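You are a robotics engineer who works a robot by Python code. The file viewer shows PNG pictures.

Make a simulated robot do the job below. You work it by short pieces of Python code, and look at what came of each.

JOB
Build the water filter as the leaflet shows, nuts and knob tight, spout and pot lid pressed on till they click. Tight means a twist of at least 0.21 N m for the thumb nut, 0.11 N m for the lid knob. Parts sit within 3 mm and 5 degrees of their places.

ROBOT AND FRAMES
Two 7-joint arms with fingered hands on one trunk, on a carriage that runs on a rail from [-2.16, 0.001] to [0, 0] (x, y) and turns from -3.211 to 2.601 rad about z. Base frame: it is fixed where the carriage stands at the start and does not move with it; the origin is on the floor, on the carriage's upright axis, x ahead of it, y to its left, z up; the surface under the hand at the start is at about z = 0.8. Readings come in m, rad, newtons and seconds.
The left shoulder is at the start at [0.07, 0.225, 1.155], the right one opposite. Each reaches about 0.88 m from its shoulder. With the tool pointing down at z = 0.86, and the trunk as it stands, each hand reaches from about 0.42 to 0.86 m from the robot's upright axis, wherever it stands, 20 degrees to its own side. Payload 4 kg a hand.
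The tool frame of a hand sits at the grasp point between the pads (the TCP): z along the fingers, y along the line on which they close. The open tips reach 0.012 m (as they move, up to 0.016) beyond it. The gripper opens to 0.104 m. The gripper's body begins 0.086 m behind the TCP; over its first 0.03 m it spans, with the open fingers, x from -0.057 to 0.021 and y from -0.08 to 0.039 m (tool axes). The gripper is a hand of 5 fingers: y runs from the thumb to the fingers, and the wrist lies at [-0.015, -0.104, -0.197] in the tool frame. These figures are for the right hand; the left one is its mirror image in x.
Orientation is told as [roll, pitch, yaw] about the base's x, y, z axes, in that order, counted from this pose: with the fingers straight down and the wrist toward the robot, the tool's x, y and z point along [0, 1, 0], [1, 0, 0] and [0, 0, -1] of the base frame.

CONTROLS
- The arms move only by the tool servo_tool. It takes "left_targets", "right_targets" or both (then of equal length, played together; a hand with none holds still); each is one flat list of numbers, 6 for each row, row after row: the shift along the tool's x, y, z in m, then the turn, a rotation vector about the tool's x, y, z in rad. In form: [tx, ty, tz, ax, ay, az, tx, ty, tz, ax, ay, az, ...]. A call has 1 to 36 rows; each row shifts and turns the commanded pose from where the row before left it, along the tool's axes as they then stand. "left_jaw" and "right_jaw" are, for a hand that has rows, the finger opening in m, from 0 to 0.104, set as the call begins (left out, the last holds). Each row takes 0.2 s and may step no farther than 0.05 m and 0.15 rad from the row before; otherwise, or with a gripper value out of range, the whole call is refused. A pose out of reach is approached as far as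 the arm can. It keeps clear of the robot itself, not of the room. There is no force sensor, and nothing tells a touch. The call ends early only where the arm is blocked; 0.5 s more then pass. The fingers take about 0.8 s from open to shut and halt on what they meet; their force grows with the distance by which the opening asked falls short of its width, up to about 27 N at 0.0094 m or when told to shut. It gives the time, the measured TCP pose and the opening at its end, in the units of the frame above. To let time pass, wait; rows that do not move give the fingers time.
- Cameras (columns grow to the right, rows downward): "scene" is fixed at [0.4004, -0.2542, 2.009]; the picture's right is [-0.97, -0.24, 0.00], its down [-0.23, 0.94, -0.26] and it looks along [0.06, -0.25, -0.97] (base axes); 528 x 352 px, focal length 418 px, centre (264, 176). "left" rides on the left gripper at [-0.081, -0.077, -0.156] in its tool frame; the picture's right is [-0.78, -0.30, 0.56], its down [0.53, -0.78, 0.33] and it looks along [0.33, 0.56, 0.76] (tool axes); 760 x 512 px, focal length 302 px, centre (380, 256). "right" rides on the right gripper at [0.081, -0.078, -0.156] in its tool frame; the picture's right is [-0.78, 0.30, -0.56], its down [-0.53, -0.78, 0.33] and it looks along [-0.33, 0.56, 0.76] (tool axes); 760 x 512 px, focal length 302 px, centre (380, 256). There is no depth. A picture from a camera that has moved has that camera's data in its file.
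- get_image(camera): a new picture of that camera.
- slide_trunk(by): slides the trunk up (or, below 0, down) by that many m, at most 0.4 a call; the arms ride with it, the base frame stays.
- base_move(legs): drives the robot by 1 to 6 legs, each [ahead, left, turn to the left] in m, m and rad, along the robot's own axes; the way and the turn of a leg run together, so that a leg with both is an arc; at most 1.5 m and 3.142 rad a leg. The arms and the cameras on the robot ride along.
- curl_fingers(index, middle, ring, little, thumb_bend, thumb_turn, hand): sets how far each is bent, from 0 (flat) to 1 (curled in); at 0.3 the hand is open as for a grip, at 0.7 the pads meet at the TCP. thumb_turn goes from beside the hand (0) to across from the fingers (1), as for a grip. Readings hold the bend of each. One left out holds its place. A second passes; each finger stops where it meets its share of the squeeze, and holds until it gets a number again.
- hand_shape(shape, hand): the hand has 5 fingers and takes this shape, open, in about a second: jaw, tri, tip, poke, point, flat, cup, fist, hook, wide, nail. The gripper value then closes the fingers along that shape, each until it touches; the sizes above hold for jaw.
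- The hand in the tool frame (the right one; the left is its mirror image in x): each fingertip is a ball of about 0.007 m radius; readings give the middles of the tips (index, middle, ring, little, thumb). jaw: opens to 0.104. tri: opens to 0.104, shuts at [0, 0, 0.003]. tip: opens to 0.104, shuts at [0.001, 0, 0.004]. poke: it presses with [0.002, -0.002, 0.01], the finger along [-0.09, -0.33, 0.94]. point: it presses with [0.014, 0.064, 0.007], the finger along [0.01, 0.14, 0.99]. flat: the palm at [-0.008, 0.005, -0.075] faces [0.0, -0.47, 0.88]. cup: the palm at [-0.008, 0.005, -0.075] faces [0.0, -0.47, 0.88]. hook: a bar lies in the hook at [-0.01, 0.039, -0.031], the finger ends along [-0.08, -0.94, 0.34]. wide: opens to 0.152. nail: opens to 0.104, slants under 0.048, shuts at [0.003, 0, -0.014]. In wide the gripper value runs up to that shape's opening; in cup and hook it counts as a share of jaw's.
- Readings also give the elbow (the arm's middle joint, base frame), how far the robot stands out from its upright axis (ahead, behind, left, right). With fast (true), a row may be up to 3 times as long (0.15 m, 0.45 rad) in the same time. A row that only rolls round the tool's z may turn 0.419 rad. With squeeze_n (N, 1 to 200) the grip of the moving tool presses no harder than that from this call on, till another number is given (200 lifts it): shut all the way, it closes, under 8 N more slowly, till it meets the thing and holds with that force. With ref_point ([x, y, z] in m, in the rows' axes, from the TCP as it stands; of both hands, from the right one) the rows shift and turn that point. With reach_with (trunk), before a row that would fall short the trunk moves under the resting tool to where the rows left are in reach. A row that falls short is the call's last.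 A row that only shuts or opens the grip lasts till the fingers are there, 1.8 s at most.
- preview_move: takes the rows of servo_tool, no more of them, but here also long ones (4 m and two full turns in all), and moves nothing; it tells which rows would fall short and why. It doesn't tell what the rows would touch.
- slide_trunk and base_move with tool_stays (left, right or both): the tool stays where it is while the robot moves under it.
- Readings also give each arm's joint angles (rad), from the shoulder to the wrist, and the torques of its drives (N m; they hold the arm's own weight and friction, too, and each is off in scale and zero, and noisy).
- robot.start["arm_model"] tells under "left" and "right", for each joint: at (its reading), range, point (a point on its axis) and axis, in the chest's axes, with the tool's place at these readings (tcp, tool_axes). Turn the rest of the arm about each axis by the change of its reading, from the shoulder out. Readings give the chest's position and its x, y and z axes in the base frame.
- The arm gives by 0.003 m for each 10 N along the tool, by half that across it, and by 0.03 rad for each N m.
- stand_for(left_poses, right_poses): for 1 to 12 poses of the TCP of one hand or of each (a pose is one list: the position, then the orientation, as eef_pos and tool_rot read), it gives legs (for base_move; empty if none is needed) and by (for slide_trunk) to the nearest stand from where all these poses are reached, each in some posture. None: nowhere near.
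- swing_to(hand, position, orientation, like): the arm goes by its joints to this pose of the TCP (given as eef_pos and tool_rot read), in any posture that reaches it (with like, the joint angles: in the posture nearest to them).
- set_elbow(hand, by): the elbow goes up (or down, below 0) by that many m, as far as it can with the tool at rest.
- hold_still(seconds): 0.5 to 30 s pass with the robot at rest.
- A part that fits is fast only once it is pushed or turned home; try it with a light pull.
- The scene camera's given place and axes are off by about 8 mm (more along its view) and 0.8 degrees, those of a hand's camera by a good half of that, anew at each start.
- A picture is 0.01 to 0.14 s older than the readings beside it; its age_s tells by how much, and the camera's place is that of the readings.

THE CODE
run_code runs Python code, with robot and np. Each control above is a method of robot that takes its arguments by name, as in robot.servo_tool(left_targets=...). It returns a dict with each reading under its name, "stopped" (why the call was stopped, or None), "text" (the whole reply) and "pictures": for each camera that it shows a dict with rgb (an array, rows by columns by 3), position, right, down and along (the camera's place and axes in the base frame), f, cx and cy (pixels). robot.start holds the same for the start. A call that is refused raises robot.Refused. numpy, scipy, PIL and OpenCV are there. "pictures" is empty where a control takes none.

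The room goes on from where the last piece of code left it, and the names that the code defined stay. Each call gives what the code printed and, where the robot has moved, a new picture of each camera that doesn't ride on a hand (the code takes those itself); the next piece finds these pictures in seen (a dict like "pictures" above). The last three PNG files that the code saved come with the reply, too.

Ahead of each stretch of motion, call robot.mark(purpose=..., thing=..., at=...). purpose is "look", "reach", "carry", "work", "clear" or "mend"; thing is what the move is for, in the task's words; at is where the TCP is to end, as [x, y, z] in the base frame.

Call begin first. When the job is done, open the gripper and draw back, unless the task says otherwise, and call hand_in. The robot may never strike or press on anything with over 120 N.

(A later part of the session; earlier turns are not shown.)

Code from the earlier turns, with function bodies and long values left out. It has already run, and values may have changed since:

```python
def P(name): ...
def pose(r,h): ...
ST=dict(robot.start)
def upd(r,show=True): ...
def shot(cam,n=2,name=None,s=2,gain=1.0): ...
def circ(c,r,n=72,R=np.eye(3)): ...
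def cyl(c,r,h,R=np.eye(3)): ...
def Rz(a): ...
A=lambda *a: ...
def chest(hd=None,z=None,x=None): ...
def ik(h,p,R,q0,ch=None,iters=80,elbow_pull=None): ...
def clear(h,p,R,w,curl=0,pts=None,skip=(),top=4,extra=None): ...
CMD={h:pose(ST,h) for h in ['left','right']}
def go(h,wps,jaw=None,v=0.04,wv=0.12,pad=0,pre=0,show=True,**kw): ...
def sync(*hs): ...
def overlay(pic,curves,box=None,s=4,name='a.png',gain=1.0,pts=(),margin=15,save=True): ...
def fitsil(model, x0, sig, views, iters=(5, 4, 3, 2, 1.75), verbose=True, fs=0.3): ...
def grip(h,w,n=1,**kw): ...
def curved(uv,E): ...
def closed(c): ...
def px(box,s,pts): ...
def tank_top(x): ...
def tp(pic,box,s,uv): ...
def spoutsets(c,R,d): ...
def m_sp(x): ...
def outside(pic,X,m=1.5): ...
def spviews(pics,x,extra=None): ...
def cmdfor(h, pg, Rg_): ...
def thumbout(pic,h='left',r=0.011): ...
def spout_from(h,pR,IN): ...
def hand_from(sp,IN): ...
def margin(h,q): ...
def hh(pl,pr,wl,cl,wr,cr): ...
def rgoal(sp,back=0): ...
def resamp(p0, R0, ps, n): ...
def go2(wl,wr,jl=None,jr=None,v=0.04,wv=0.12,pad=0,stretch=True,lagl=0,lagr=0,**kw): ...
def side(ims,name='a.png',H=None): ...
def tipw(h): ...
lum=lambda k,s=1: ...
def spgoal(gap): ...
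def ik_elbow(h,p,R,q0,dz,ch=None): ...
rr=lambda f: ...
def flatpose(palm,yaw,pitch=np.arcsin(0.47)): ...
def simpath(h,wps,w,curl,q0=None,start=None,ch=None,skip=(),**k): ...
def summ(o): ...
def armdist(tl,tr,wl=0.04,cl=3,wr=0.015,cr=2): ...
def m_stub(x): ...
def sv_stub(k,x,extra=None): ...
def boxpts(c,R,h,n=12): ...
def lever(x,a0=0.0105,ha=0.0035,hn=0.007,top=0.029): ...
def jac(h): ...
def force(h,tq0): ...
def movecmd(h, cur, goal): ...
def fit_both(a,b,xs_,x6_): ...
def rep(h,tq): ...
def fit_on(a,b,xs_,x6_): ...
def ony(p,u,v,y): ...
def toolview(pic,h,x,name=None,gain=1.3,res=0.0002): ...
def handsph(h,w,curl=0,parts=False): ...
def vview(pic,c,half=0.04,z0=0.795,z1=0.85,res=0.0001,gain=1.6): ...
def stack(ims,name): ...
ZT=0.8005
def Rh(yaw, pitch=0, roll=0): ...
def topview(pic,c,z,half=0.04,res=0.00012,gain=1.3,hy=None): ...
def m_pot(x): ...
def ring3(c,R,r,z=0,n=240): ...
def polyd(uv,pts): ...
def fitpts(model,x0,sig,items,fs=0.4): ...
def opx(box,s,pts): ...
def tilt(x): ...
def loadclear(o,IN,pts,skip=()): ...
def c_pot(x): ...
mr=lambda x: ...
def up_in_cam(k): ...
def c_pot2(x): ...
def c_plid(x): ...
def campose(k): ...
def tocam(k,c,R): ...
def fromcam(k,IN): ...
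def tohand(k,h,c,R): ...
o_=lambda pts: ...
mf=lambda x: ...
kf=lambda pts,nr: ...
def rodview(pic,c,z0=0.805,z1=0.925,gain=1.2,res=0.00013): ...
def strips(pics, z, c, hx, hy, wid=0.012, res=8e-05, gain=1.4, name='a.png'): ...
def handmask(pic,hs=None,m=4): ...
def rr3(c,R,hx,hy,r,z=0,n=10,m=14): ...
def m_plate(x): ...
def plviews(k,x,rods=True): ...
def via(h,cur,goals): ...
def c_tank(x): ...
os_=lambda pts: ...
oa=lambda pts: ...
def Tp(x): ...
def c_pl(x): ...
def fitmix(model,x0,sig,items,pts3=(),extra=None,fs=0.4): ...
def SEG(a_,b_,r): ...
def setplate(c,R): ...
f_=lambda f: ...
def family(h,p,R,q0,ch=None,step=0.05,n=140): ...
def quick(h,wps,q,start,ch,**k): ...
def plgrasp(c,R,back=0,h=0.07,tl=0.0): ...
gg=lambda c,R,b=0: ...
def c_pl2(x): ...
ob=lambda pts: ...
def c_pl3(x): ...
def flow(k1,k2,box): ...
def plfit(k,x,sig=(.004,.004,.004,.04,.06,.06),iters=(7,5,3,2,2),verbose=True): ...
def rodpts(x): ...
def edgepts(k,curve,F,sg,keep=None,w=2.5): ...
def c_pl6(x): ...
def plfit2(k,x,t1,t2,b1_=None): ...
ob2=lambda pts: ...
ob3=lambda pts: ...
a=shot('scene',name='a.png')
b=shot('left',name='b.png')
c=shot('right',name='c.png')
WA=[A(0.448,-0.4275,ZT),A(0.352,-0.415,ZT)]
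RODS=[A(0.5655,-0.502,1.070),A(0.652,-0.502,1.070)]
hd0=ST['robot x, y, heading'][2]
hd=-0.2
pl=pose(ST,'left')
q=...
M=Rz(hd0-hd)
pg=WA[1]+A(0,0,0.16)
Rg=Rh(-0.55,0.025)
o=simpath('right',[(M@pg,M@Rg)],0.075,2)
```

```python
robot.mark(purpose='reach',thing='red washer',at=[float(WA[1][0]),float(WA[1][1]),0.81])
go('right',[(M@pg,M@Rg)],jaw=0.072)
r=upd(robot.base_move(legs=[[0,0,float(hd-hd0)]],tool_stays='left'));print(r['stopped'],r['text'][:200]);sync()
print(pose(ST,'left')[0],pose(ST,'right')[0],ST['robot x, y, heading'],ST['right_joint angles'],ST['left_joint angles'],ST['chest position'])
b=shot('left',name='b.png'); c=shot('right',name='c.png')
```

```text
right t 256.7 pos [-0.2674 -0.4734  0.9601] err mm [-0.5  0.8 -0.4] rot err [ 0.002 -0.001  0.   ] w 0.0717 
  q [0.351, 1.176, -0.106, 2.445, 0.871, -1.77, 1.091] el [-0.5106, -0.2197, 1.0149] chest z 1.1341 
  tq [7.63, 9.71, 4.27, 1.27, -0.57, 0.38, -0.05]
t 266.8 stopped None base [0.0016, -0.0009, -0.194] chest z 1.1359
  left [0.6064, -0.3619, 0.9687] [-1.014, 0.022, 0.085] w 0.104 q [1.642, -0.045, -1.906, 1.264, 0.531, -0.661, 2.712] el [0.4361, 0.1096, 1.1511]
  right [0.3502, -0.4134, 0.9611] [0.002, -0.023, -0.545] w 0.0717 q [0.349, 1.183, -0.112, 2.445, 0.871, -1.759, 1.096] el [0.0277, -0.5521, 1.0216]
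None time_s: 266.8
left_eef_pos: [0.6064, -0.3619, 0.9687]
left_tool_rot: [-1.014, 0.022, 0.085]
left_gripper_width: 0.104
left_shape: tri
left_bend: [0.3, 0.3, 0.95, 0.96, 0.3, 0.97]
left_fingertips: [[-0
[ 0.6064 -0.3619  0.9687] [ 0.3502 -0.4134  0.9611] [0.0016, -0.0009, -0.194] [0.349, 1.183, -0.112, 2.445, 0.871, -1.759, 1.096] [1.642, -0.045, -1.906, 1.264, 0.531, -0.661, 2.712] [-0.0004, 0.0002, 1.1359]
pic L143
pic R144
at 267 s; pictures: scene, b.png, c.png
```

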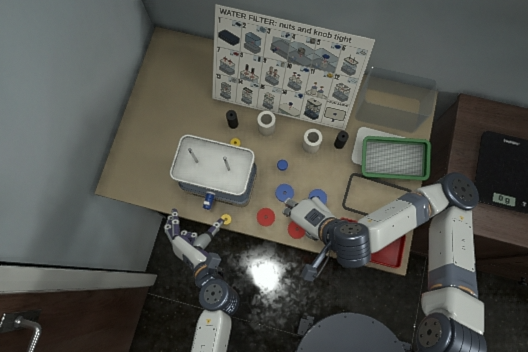

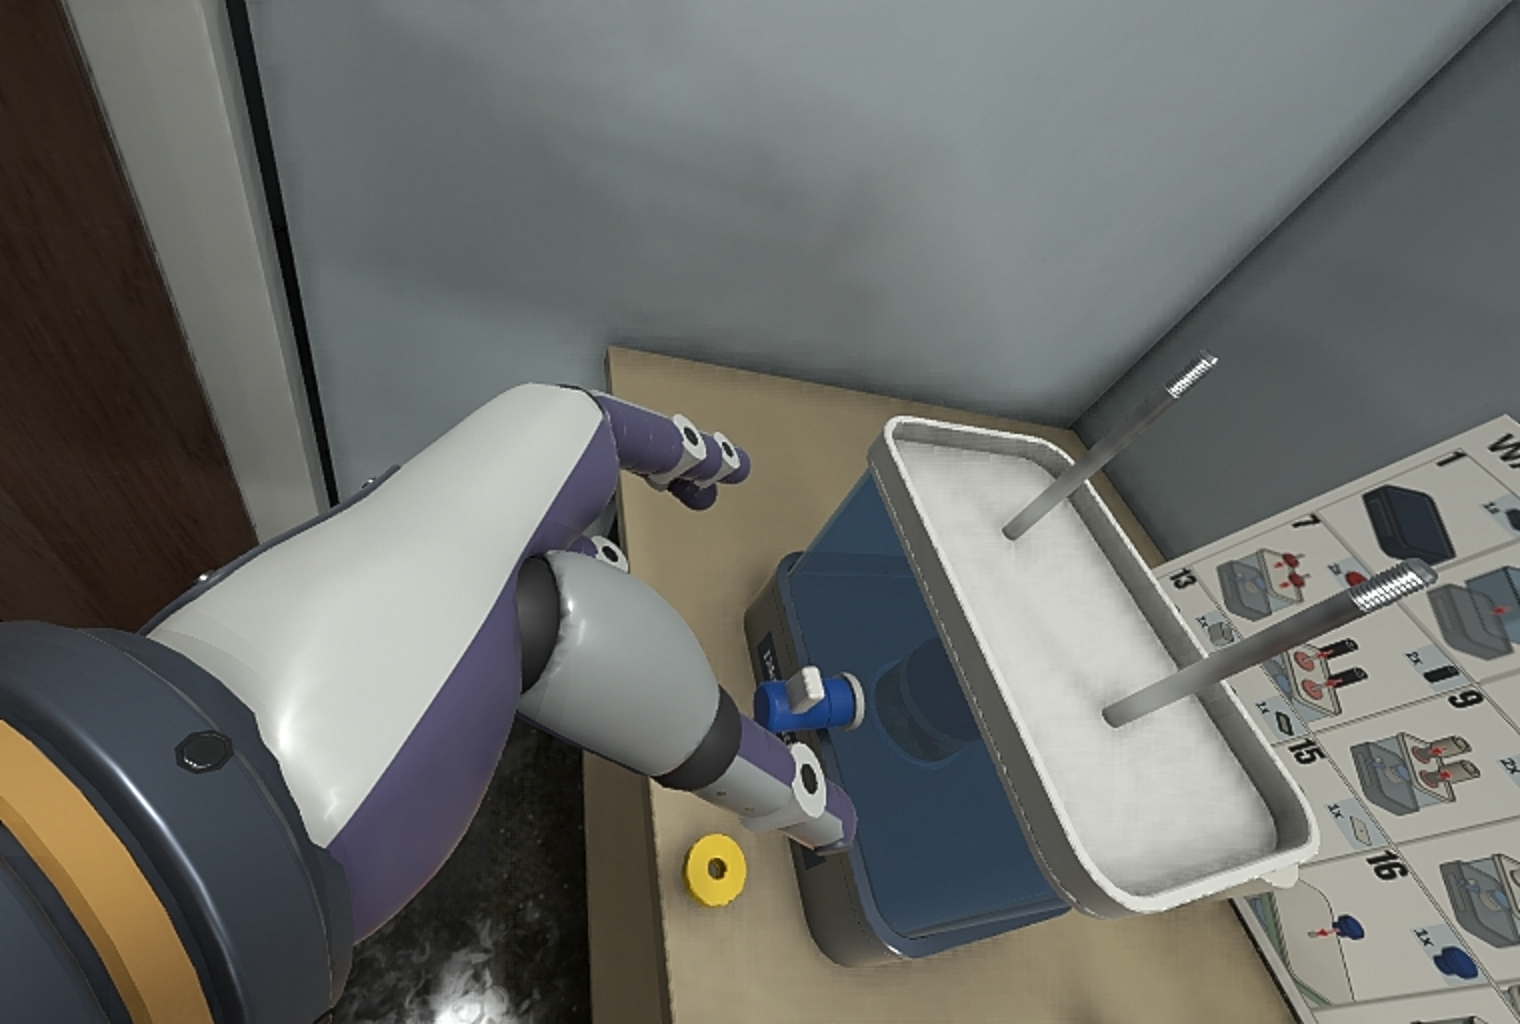

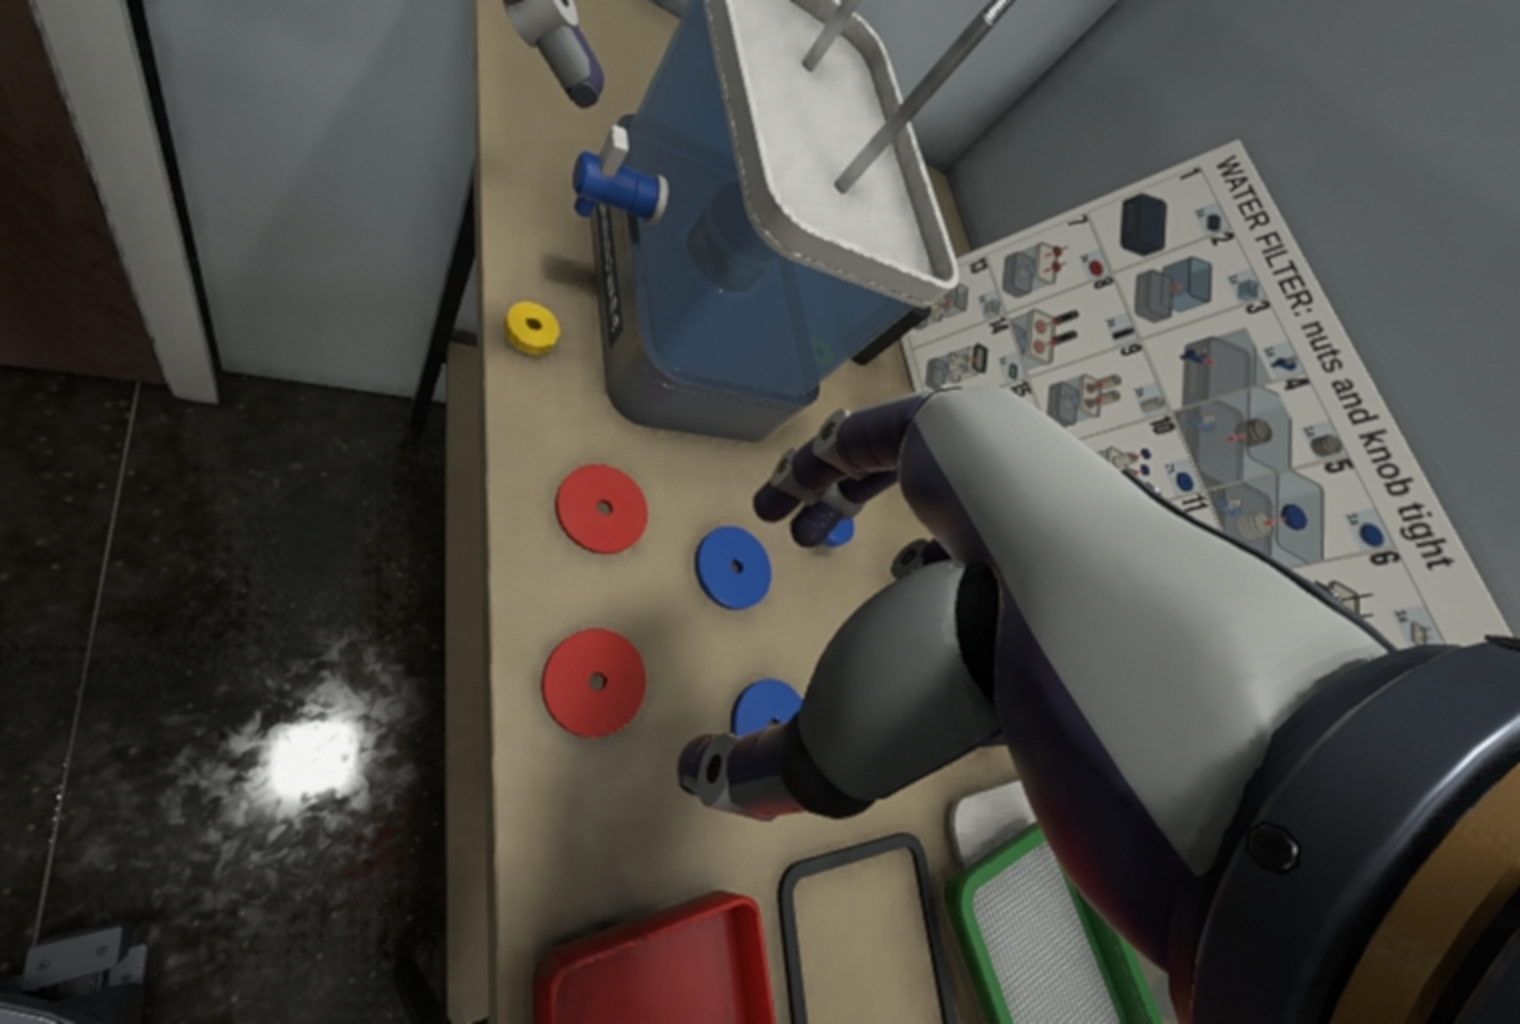

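```python
def m_disc(x):return cyl(A(x[0],x[1],x[2]+x[4]/2),x[3],x[4])
ims=[]
XW=[]
for w0 in WA:
    x=fitsil(m_disc,[w0[0],w0[1],ZT,0.027,0.006],[0.005,0.005,0,0.002,0.002],[('R144','red')]);XW.append(x)
    cs=[circ(A(x[0],x[1],x[2]+x[4]),x[3]),circ(A(x[0],x[1],x[2]),x[3]),circ(A(x[0],x[1],x[2]+x[4]),0.0045),circ(A(x[0],x[1],x[2]),0.0045)]
    ims.append(overlay('R144',cs,s=10,save=False,gain=1.3))
    ims.append(overlay('R144',[],box=None,pts=[A(x[0]+a,x[1]+b,ZT) for a,b in [(-.03,-.03),(.03,.03),(.03,-.03),(-.03,.03)]],s=10,save=False,gain=1.3,margin=2) if False else ims[-1])
side([ims[0],ims[2]],'a.png',700)
```

```text
fit [ 0.4508 -0.4301  0.8005  0.0266  0.004 ] 
 sd [0.0002 0.0002 0.     0.0002 0.0007] n/med [(141, 0.06)]
fit [ 0.3543 -0.4182  0.8005  0.0269  0.0031] 
 sd [0.0001 0.0002 0.     0.0002 0.0009] n/med [(166, 0.07)]
at 267 s; pictures: a.png
```

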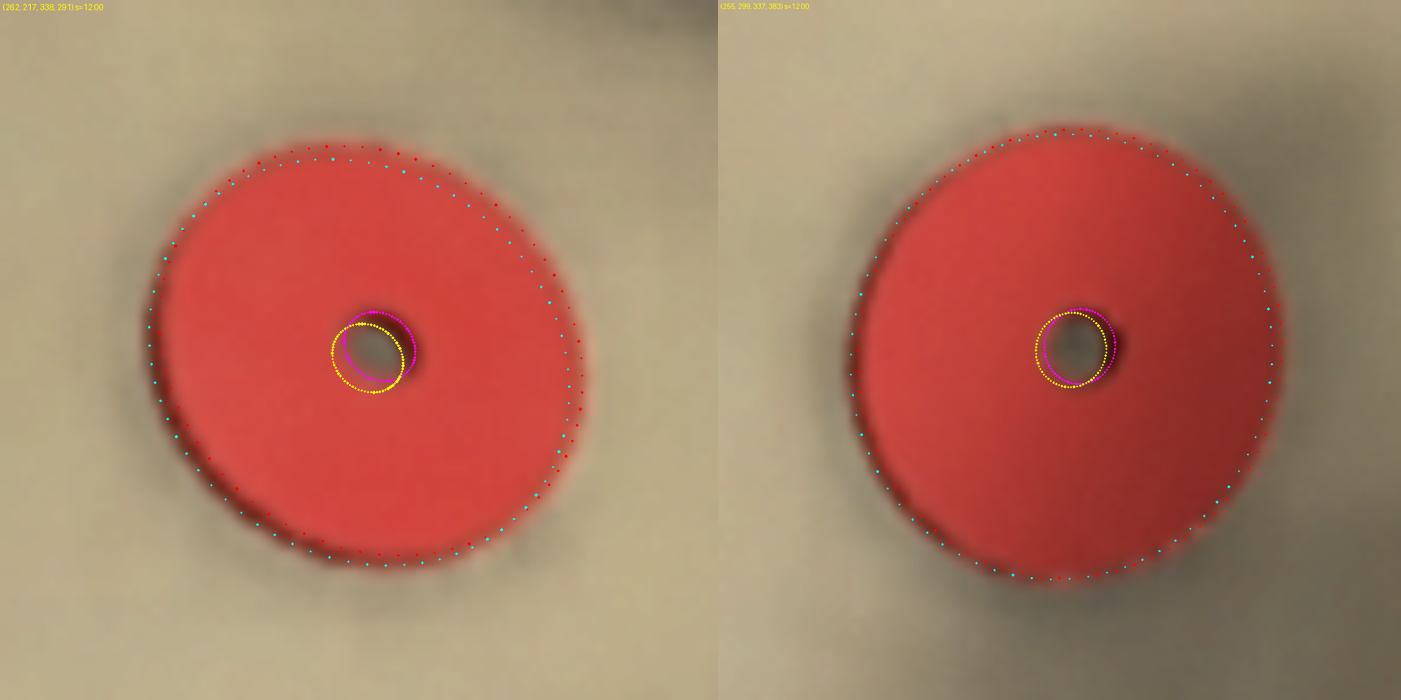

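```python
w=A(0.354,-0.4178,ZT);Rg=Rh(-0.55,0.015)
o=simpath('right',[(w+A(0,0,0.03),Rg)],0.072,2);summ(o)
go('right',[(w+A(0,0,0.03),Rg)],pad=1)
c=shot('right',name='c.png',n=3)
print(tipw('right'),ST['right_fingertips'])
keep=lambda k:(lambda uv,nr:~handmask(k)[np.clip(uv[:,1].astype(int),0,511),np.clip(uv[:,0].astype(int),0,759)])
x=fitsil(m_disc,[w[0],w[1],ZT,0.0268,0.006],[0.005,0.005,0,0.002,0.002],[(c,'red')])
x=fitsil(m_disc,[w[0],w[1],ZT,0.0268,0.006],[0.005,0.005,0.005,0.002,0.002],[(c,'red'),('R144','red')])
cs=[circ(A(x[0],x[1],x[2]+x[4]),x[3]),circ(A(x[0],x[1],x[2]),x[3]),circ(A(x[0],x[1],x[2]+x[4]),0.0045),circ(A(x[0],x[1],x[2]),0.0045)]
overlay(c,cs,gain=1.5,name='a.png')
```

```text
n 4 min clear (17, 'thumb', 'table') maxerr 0.0001 max dq 0.1 q4max 2.45 end q [-0.04  1.14 -0.21  2.36  0.5  -1.43  1.15] el [-0.02 -0.54  0.99] min el z 0.991
right t 268.2 pos [ 0.353  -0.4176  0.83  ] err mm [-1.   0.2 -0.5] rot err [-0.004 -0.002 -0.003] w 0.0714 
  q [-0.04, 1.115, -0.19, 2.358, 0.49, -1.445, 1.127] el [-0.0195, -0.5363, 0.9824] chest z 1.1359 
  tq [6.48, 10.88, 4.96, 4.1, -0.62, 0.38, 0.04]
pic R145
[[ 0.3945 -0.4327  0.8265]
 [ 0.3851 -0.4473  0.8268]
 [ 0.3328 -0.4339  0.8848]
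 [ 0.3269 -0.4434  0.892 ]
 [ 0.3157 -0.3952  0.826 ]] [[0.009, 0.0432, 0.0043], [-0.0084, 0.0429, 0.004], [-0.0246, -0.0076, -0.0549], [-0.0358, -0.0075, -0.0621], [-0.0005, -0.0436, 0.0032]]
fit [ 0.3533 -0.4173  0.8005  0.0271  0.0029] 
 sd [0.0001 0.0001 0.     0.0001 0.0004] n/med [(200, 0.11)]
fit [ 0.3541 -0.4202  0.7955  0.0277  0.0032] 
 sd [0.0001 0.0003 0.0006 0.0001 0.0004] n/med [(200, 0.1), (167, 0.41)]
at 268 s; pictures: scene, c.png, a.png
```

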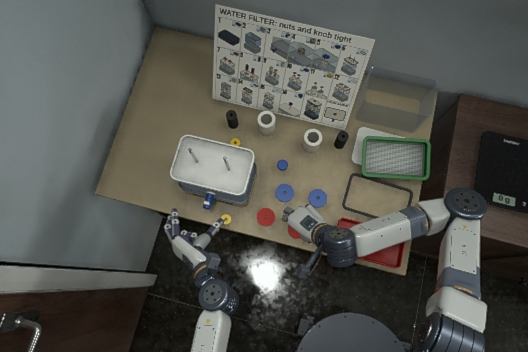

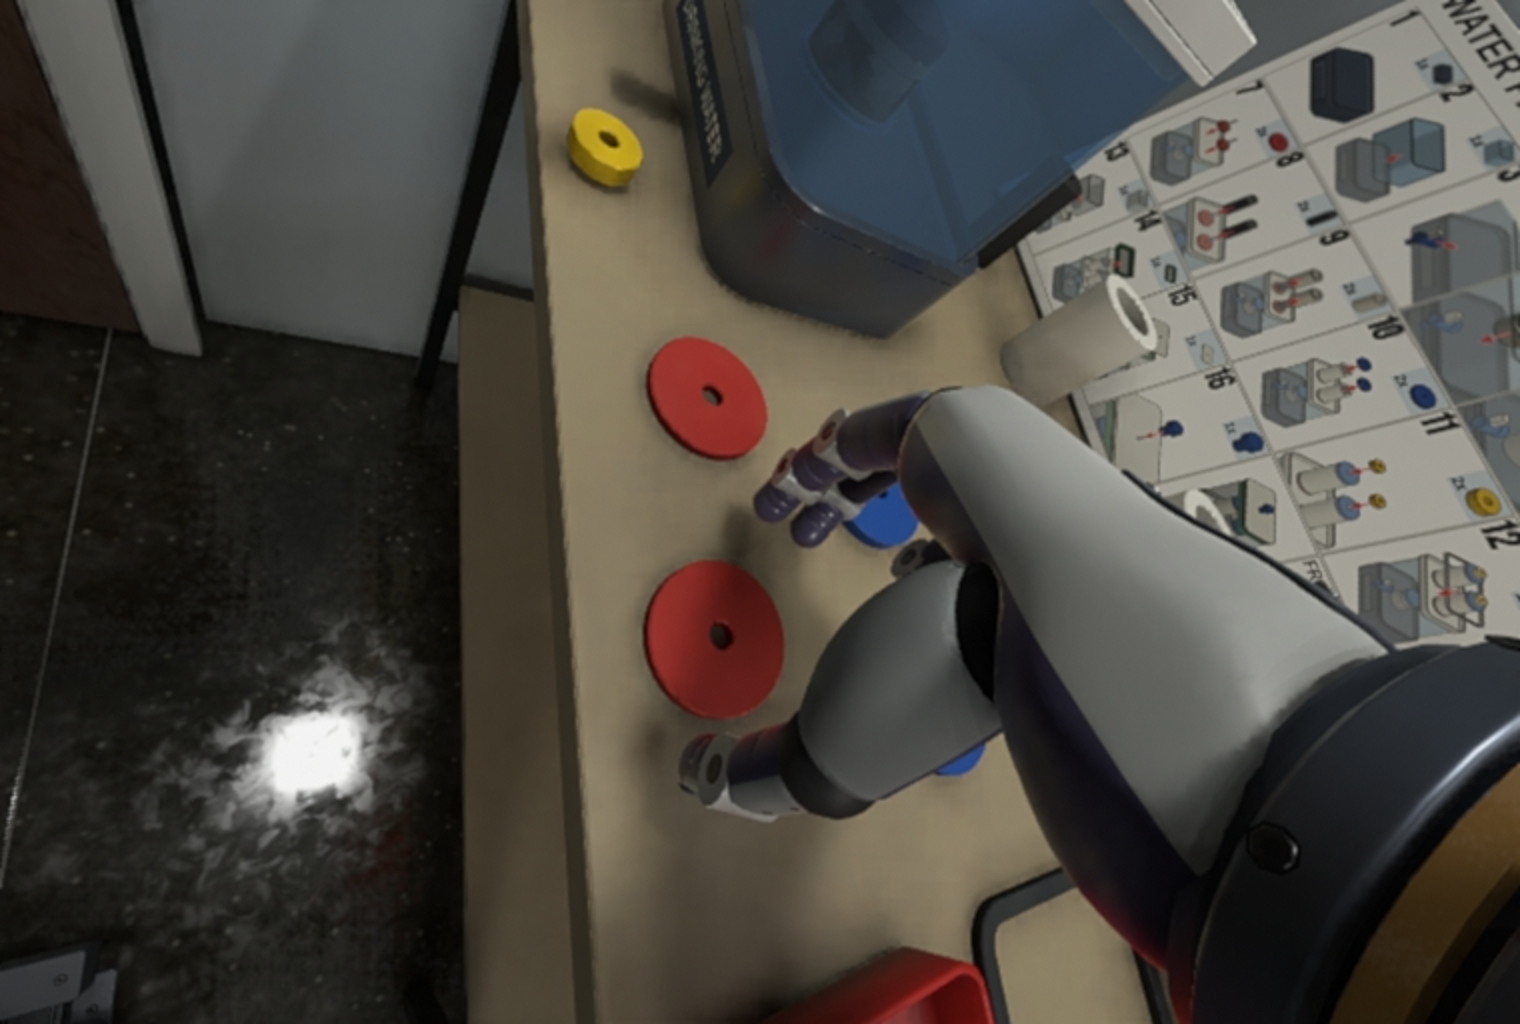

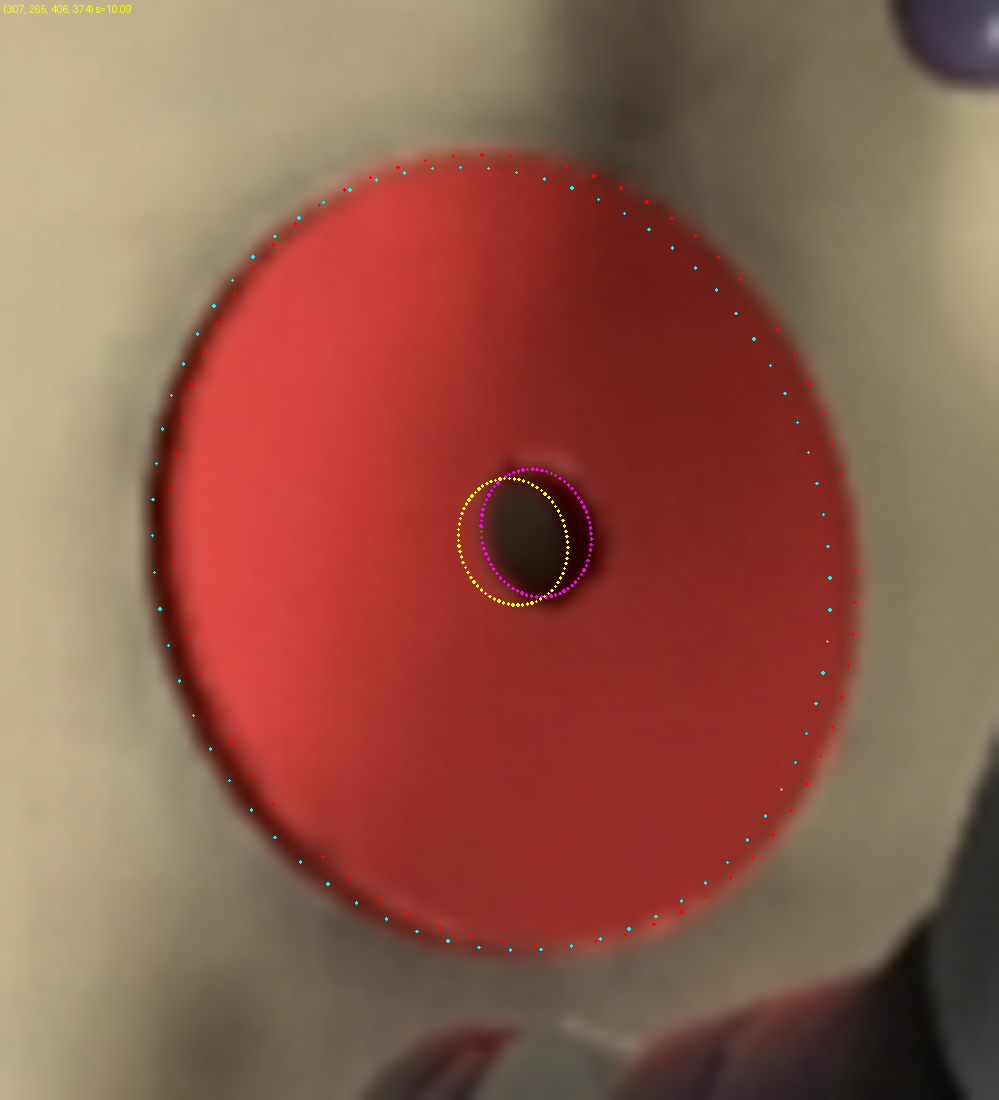

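```python
tq0=ST['right_joint torques']
p,R=pose(ST,'right');pc,Rc=cmdfor('right',A(0.3532,-0.4171,p[2]),Rh(-0.55,0.015))
Rg=Rh(-0.55,0.015)
go('right',[(A(pc[0],pc[1],0.818),Rg,0.008),(A(pc[0],pc[1],0.8045),Rg,0.005)],jaw=0.060,pad=1,squeeze_n=6)
rep('right',tq0);print(tipw('right'),ST['right_fingertips'])
c=shot('right',n=3)
x=fitsil(m_disc,[0.3532,-0.4171,ZT,0.027,0.0045],[0.005,0.005,0,0.001,0.0],[(c,'red')])
overlay(c,[],box=(290,230,470,410),s=6,gain=1.8,name='a.png')
```

```text
right t 269.8 pos [ 0.3559 -0.4178  0.8121] err mm [ 1.7 -0.5  7.6] rot err [0.004 0.    0.001] w 0.0584 
  q [-0.049, 1.086, -0.222, 2.318, 0.45, -1.407, 1.117] el [-0.0206, -0.5285, 0.9724] chest z 1.135 
  tq [1.08, 8.79, 0.06, 1.49, 0.63, -0.35, -0.21]
pos [ 0.3559 -0.4178  0.8121] err [ 1.7 -0.5  7.6] rot [0.004 0.    0.001] F [-0.  -1.  14.6] w 0.0584
[[ 0.3922 -0.4294  0.8092]
 [ 0.3829 -0.4444  0.8083]
 [ 0.3348 -0.4356  0.8671]
 [ 0.329  -0.4451  0.8742]
 [ 0.3234 -0.3995  0.8094]] [[0.009, 0.037, 0.0034], [-0.0086, 0.0369, 0.0043], [-0.026, -0.008, -0.0552], [-0.0372, -0.0079, -0.0623], [-0.0014, -0.0373, 0.0022]]
pic R146
fit [ 0.3537 -0.4172  0.8005  0.0266  0.0045] 
 sd [0.0001 0.0001 0.     0.0001 0.    ] n/med [(179, 0.21)]
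at 270 s; pictures: scene, a.png
```

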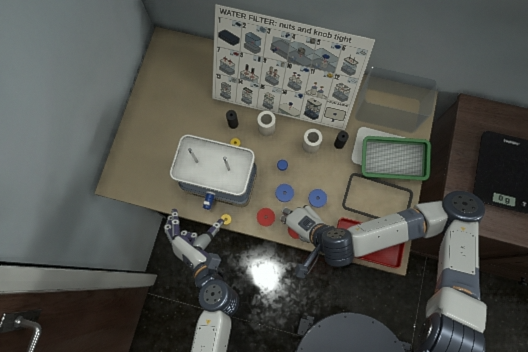

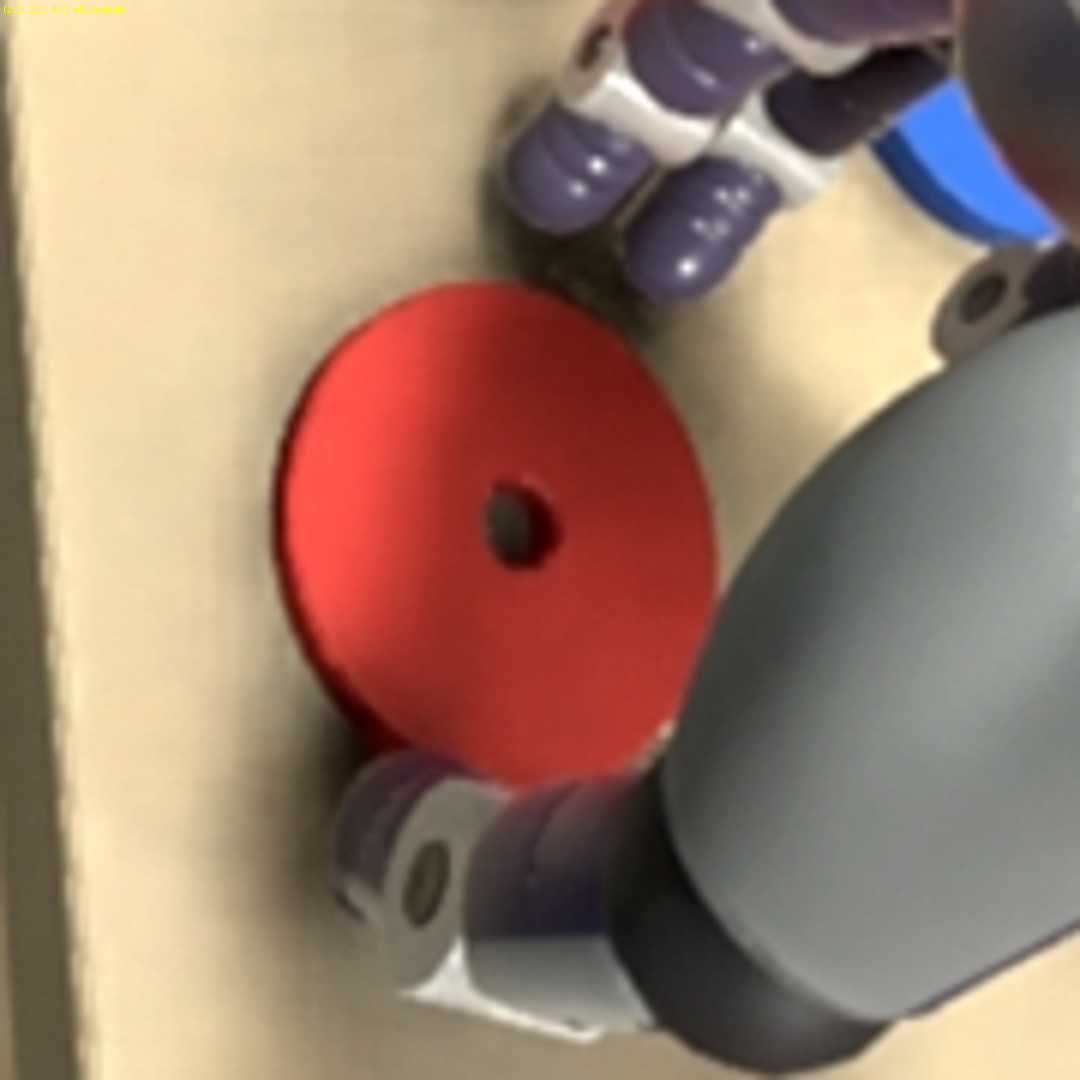

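```python
pc,Rc=CMD['right']
go('right',[(pc+A(-0.0015,0.0005,0.003),Rc)],jaw=0.0,pad=3,squeeze_n=6)
rep('right',tq0);print(tipw('right'),ST['right_fingertips'],ST['right_bend'])
c=shot('right',n=3)
x=fitsil(m_disc,[0.354,-0.4172,ZT,0.0266,0.0045],[0.005,0.005,0,0.001,0.0],[(c,'red')])
overlay(c,[],box=(290,230,470,410),s=6,gain=1.8,name='a.png')
```

```text
right t 271.1 pos [ 0.3546 -0.4172  0.8123] err mm [ 1.9 -0.4  4.8] rot err [ 0.003 -0.002 -0.002] w 0.047 
  q [-0.061, 1.091, -0.216, 2.328, 0.445, -1.408, 1.124] el [-0.0236, -0.5336, 0.9725] chest z 1.1349 
  tq [3.02, 9.44, 2.66, 2.03, -0.54, 0.13, -0.06]
pos [ 0.3546 -0.4172  0.8123] err [ 1.9 -0.4  4.8] rot [ 0.003 -0.002 -0.002] F [-1.8  0.4  9.9] w 0.047
[[ 0.3843 -0.4246  0.8087]
 [ 0.3746 -0.4397  0.8088]
 [ 0.3337 -0.435   0.8707]
 [ 0.3282 -0.4425  0.8759]
 [ 0.3257 -0.3997  0.809 ]] [[0.0092, 0.0291, 0.0041], [-0.0087, 0.0288, 0.0039], [-0.0259, -0.0076, -0.0586], [-0.0352, -0.0083, -0.0638], [-0.0003, -0.0338, 0.0028]] [0.53, 0.53, 0.97, 0.98, 0.5, 1.0]
pic R147
fit [ 0.3508 -0.4165  0.8005  0.0266  0.0045] 
 sd [0.0001 0.0001 0.     0.     0.    ] n/med [(153, 0.15)]
at 271 s; pictures: scene, a.png
```

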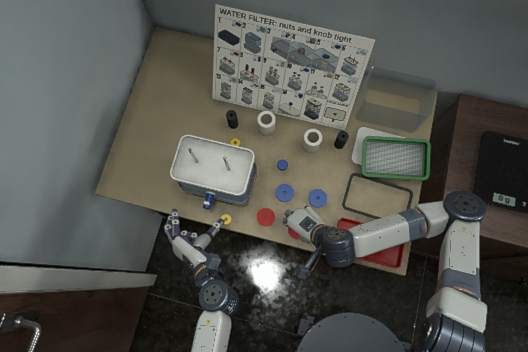

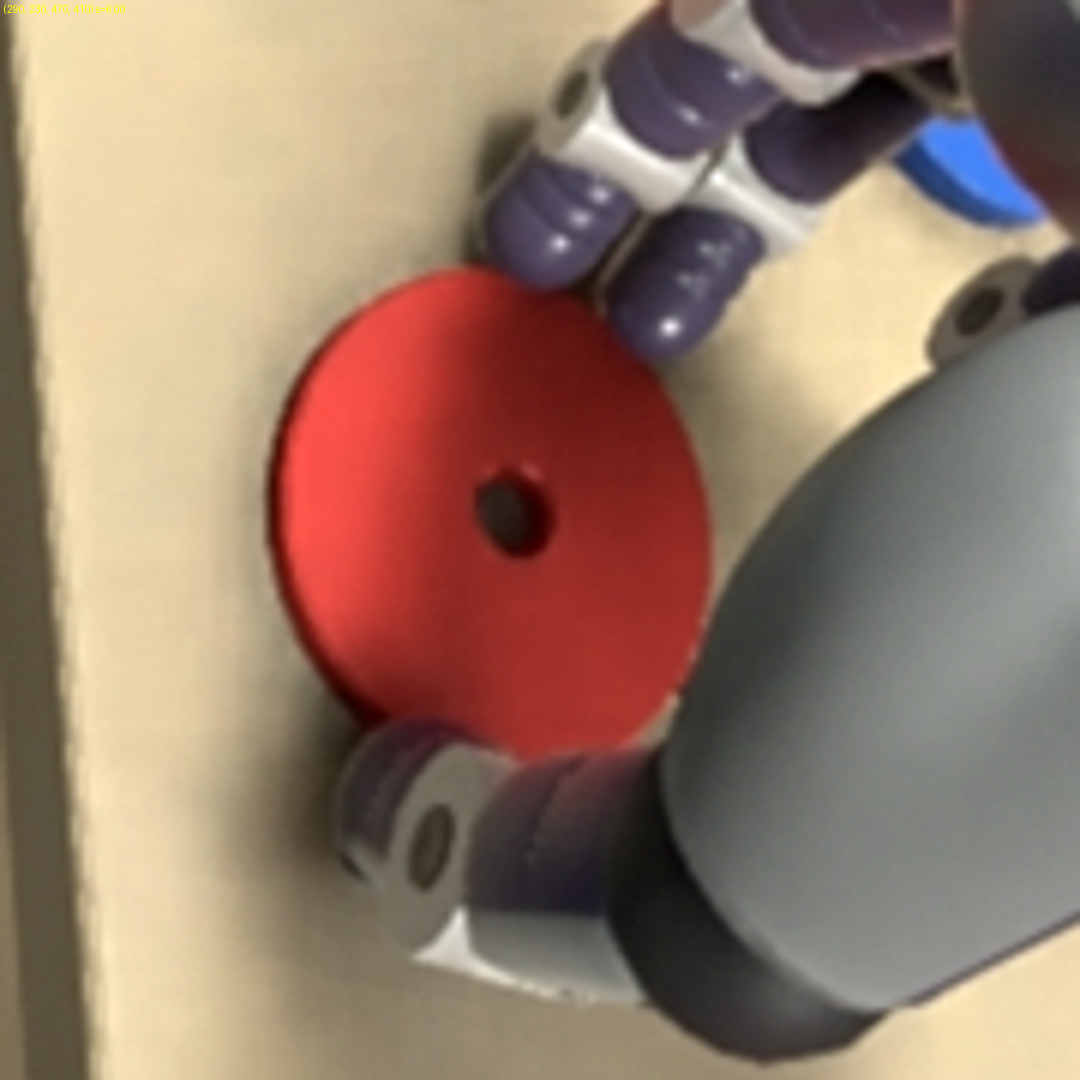

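```python
pc,Rc=CMD['right']
robot.mark(purpose='carry',thing='red washer',at=[0.652,-0.502,1.02])
go('right',[(pc+A(0,0,0.015),Rc,0.005)],pad=1,squeeze_n=4)
rep('right',tq0);print(ST['right_fingertips'],ST['right_bend'])
c=shot('right',n=3)
print(flow('R147',c,(340,280,400,345)))
overlay(c,[],box=(290,230,470,410),s=6,gain=1.8,name='a.png')
```

```text
right t 272.4 pos [ 0.3527 -0.4169  0.8237] err mm [ 0.  -0.1  1.2] rot err [-0.002 -0.003 -0.001] w 0.0283 
  q [-0.051, 1.101, -0.202, 2.349, 0.464, -1.435, 1.126] el [-0.0214, -0.5309, 0.9762] chest z 1.1359 
  tq [5.86, 10.23, 4.63, 4.1, -0.67, 0.5, 0.02]
pos [ 0.3527 -0.4169  0.8237] err [ 0.  -0.1  1.2] rot [-0.002 -0.003 -0.001] F [-0.8 -0.8  1.6] w 0.0283
[[0.0098, 0.0206, 0.0045], [-0.0088, 0.0207, 0.0044], [-0.0248, -0.0074, -0.0561], [-0.0373, -0.0087, -0.0628], [0.0, -0.0218, 0.003]] [0.6, 0.59, 0.96, 0.96, 0.59, 1.0]
pic R148
(array([-9.33,  5.83]), 0.87)
at 273 s; pictures: scene, a.png
```

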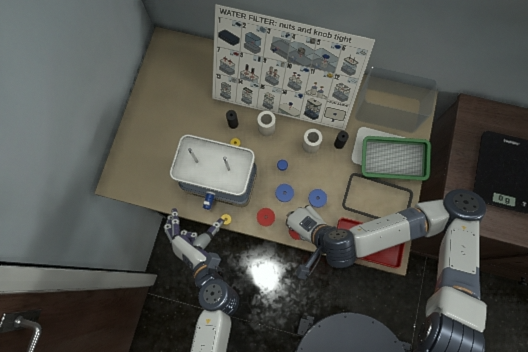

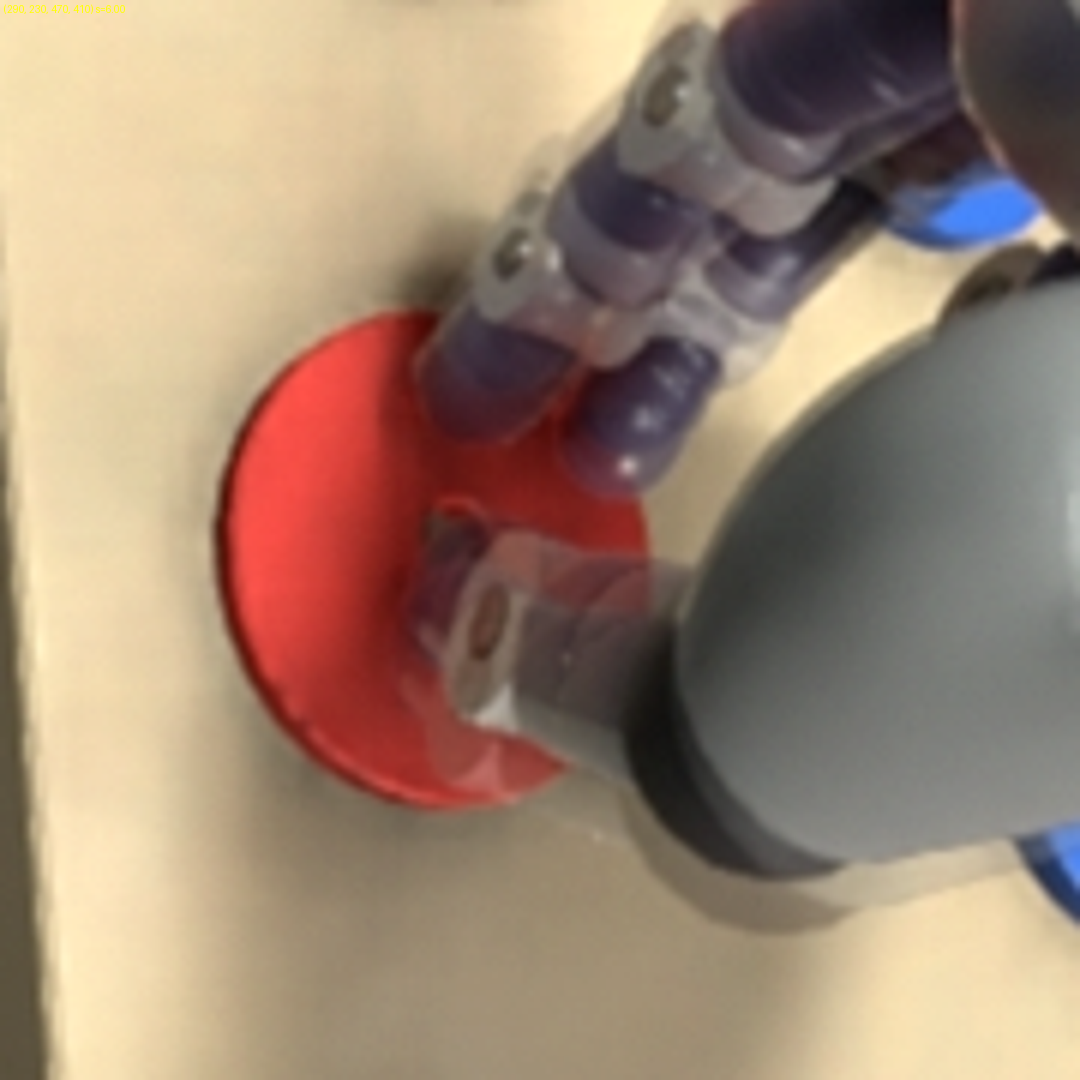

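```python
pc,Rc=CMD['right']
robot.mark(purpose='mend',thing='red washer',at=[0.352,-0.417,0.80])
go('right',[(pc+A(0,0,0.008),Rh(-0.55,0))],jaw=0.07,show=False)
r=upd(robot.hand_shape(shape='nail',hand='right'),False);print(ST['right_fingertips'],ST['right_gripper_width'])
grip('right',0.058)
c=shot('right',n=3)
overlay(c,[],box=(290,200,500,410),s=5,gain=1.8,name='a.png')
```

```text
[[0.001, 0.0578, 0.0015], [-0.0087, -0.004, -0.0426], [-0.025, -0.0064, -0.055], [-0.0369, -0.0093, -0.0609], [0.0002, -0.0594, 0.0021]] 0.0914
right t 276.4 pos [ 0.3527 -0.4171  0.8305] err mm [ 0.  -0.3  0. ] rot err [ 0.002  0.001 -0.002] w 0.0582 
  q [-0.021, 1.108, -0.192, 2.351, 0.515, -1.463, 1.114] el [-0.019, -0.5347, 0.9778] chest z 1.1359 
  tq [6.33, 10.66, 4.76, 4.08, -0.63, 0.47, 0.02]
  tips [[-0.0002, 0.036, -0.0069], [-0.0088, -0.0047, -0.0476], [-0.025, -0.0064, -0.055], [-0.0369, -0.0093, -0.0609], [-0.0003, -0.037, -0.0077]] [0.52, 0.93, 0.95, 0.96, 0.38, 1.0]
pic R149
at 276 s; pictures: scene, a.png
```

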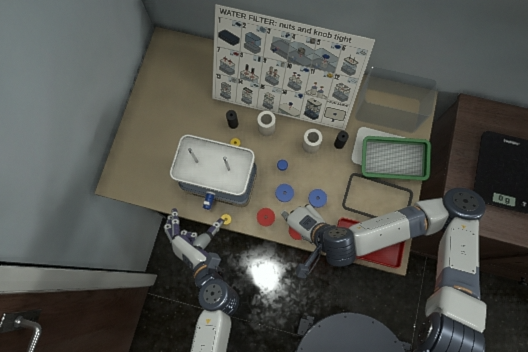

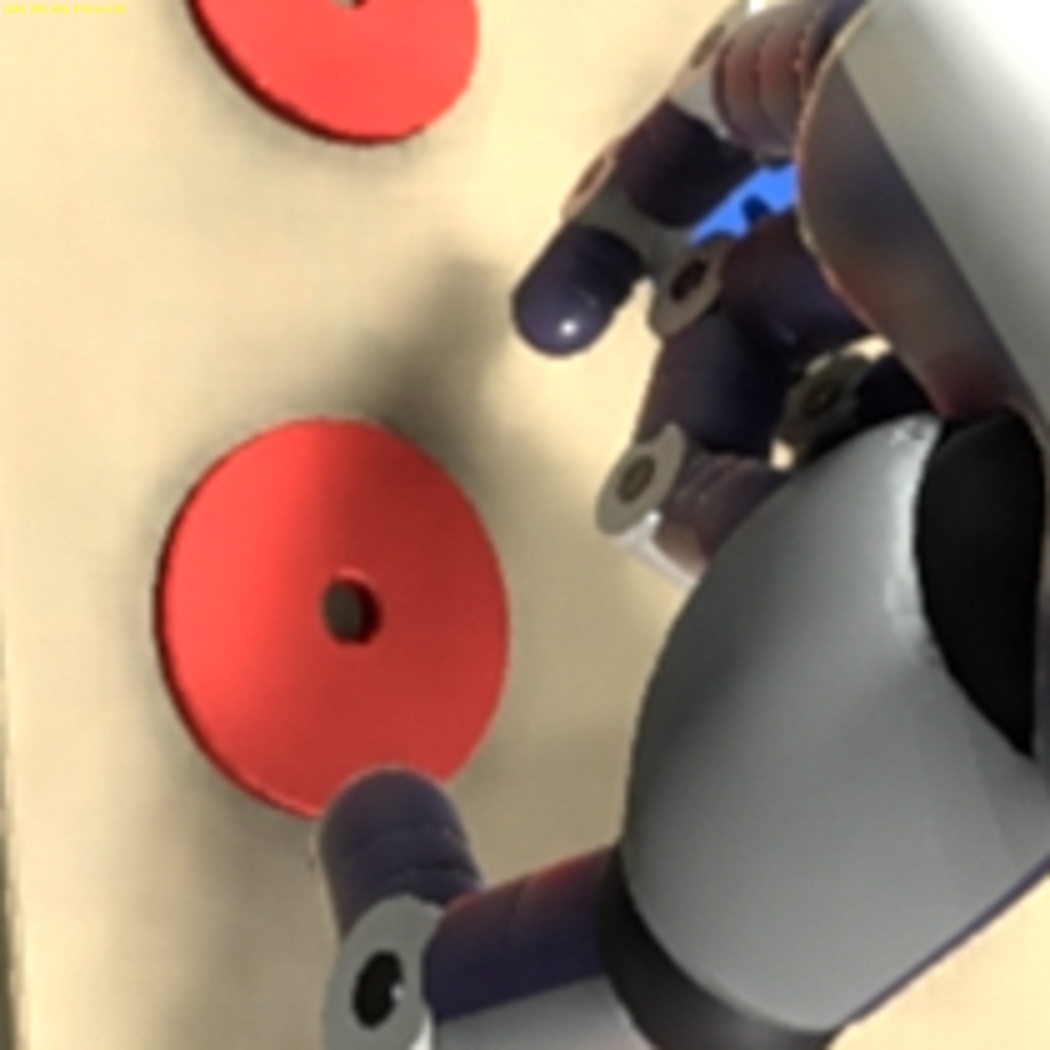

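```python
x=fitsil(m_disc,[0.352,-0.417,0.802,0.0266,0.004],[0.005,0.005,0,0.001,0.0],[('R149','red')])
p,R=pose(ST,'right');tq0=ST['right_joint torques'];Rg=Rh(-0.55,0)
mid=R@A(-0.0002,-0.0005,0);d=A(x[0],x[1],0)-(p+mid)*A(1,1,0);print('shift',d)
pc,Rc=CMD['right'];t=pc+d
go('right',[(A(t[0],t[1],0.810),Rg,0.011),(A(t[0],t[1],0.7985),Rg,0.006)],pad=1)
rep('right',tq0);print(tipw('right')[[0,4]],ST['right_fingertips'])
c=shot('right',n=3)
overlay(c,[],box=(310,220,490,400),s=6,gain=1.8,name='a.png')
```

```text
fit [ 0.3497 -0.4151  0.802   0.0267  0.004 ] 
 sd [0.0001 0.0001 0.     0.     0.    ] n/med [(179, 0.14)]
shift [-0.0024  0.0019  0.    ]
right t 277.6 pos [ 0.35   -0.4143  0.8021] err mm [-0.3  0.6  3.6] rot err [ 0.002  0.001 -0.002] w 0.058 
  q [-0.065, 1.091, -0.239, 2.318, 0.438, -1.398, 1.134] el [-0.0221, -0.5301, 0.9725] chest z 1.1354 
  tq [4.43, 9.56, 3.15, 2.29, -0.3, 0.09, -0.07]
pos [ 0.35   -0.4143  0.8021] err [-0.3  0.6  3.6] rot [ 0.002  0.001 -0.002] F [-2.2  0.5  7.4] w 0.058
[[ 0.3803 -0.4325  0.8103]
 [ 0.3183 -0.3952  0.8099]] [[0.0004, 0.0353, -0.0083], [-0.0088, -0.0047, -0.0476], [-0.025, -0.0064, -0.055], [-0.0369, -0.0093, -0.0609], [-0.0003, -0.037, -0.0077]]
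pic R150
at 278 s; pictures: scene, a.png
```

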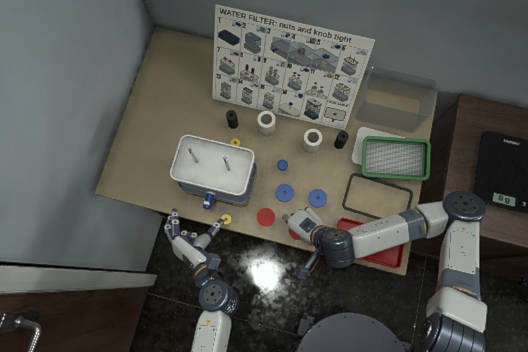

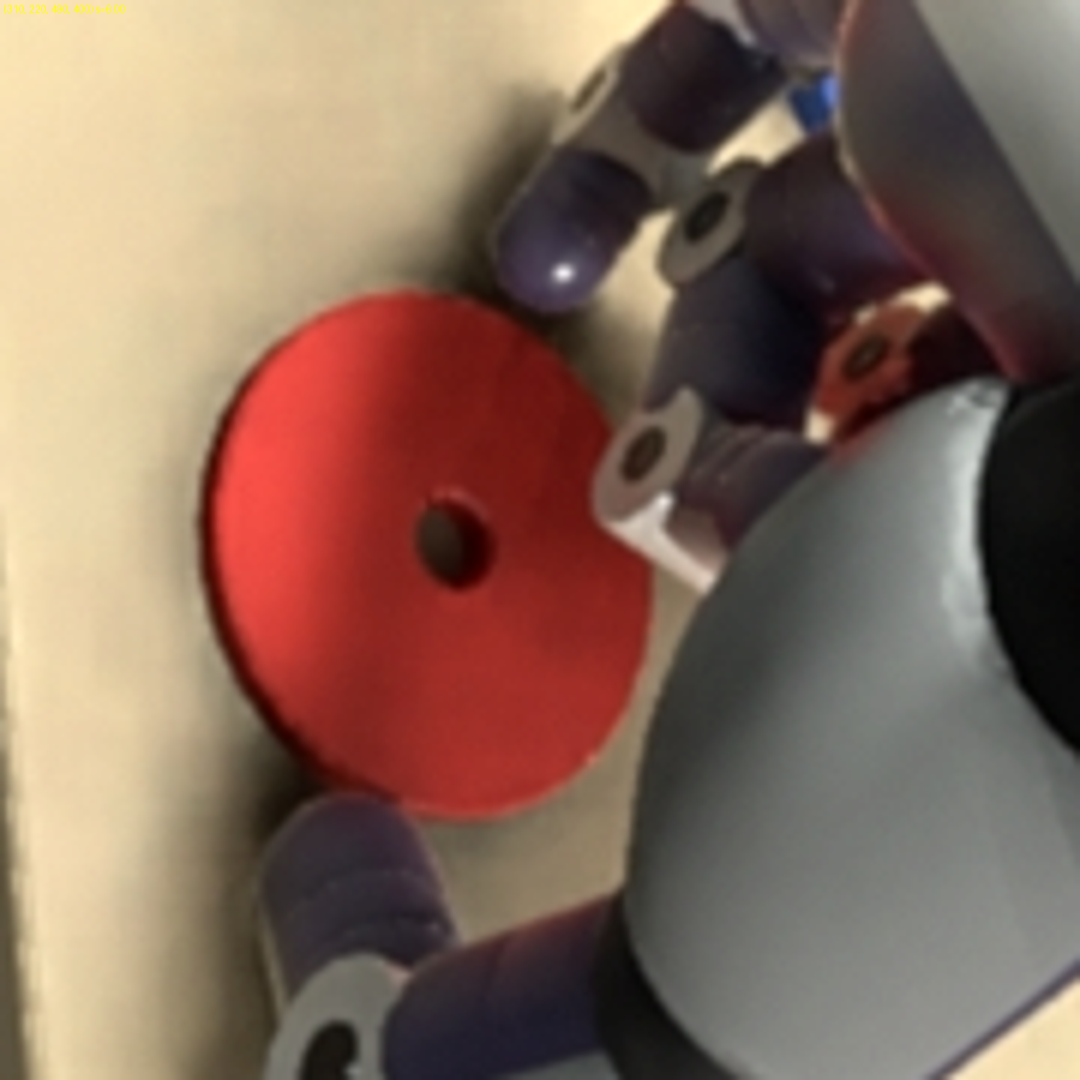

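```python
x=fitsil(m_disc,[0.3497,-0.4151,0.802,0.0267,0.004],[0.005,0.005,0,0.0005,0.0],[('R150','red')])
p,R=pose(ST,'right');print('in tool',R.T@(A(x[0],x[1],0.804)-p))
T=tipw('right');pp=P('R150');cs=[]
for t in T[[0,4]]:
    d=t-pp['position'] if 'position' in pp else None
    d=d/np.linalg.norm(d);a=np.cross(d,[0,0,1]);a/=np.linalg.norm(a);b=np.cross(d,a)
    cs.append(np.array([t+0.007*(a*np.cos(u)+b*np.sin(u)) for u in np.linspace(0,6.28,40)]))
cs+=[circ(A(x[0],x[1],0.806),x[3]),circ(A(x[0],x[1],0.802),x[3]),circ(A(x[0],x[1],0.806),0.0047),np.linspace(T[0],T[4],30)*A(1,1,0)+A(0,0,0.806)]
overlay('R150',cs,box=(310,220,490,400),s=6,gain=1.8,name='a.png')
```

```text
fit [ 0.3494 -0.4135  0.802   0.0266  0.004 ] 
 sd [0.0001 0.0001 0.     0.     0.    ] n/med [(171, 0.17)]
in tool [ 0.0003 -0.0009 -0.0019]
at 278 s; pictures: a.png
```

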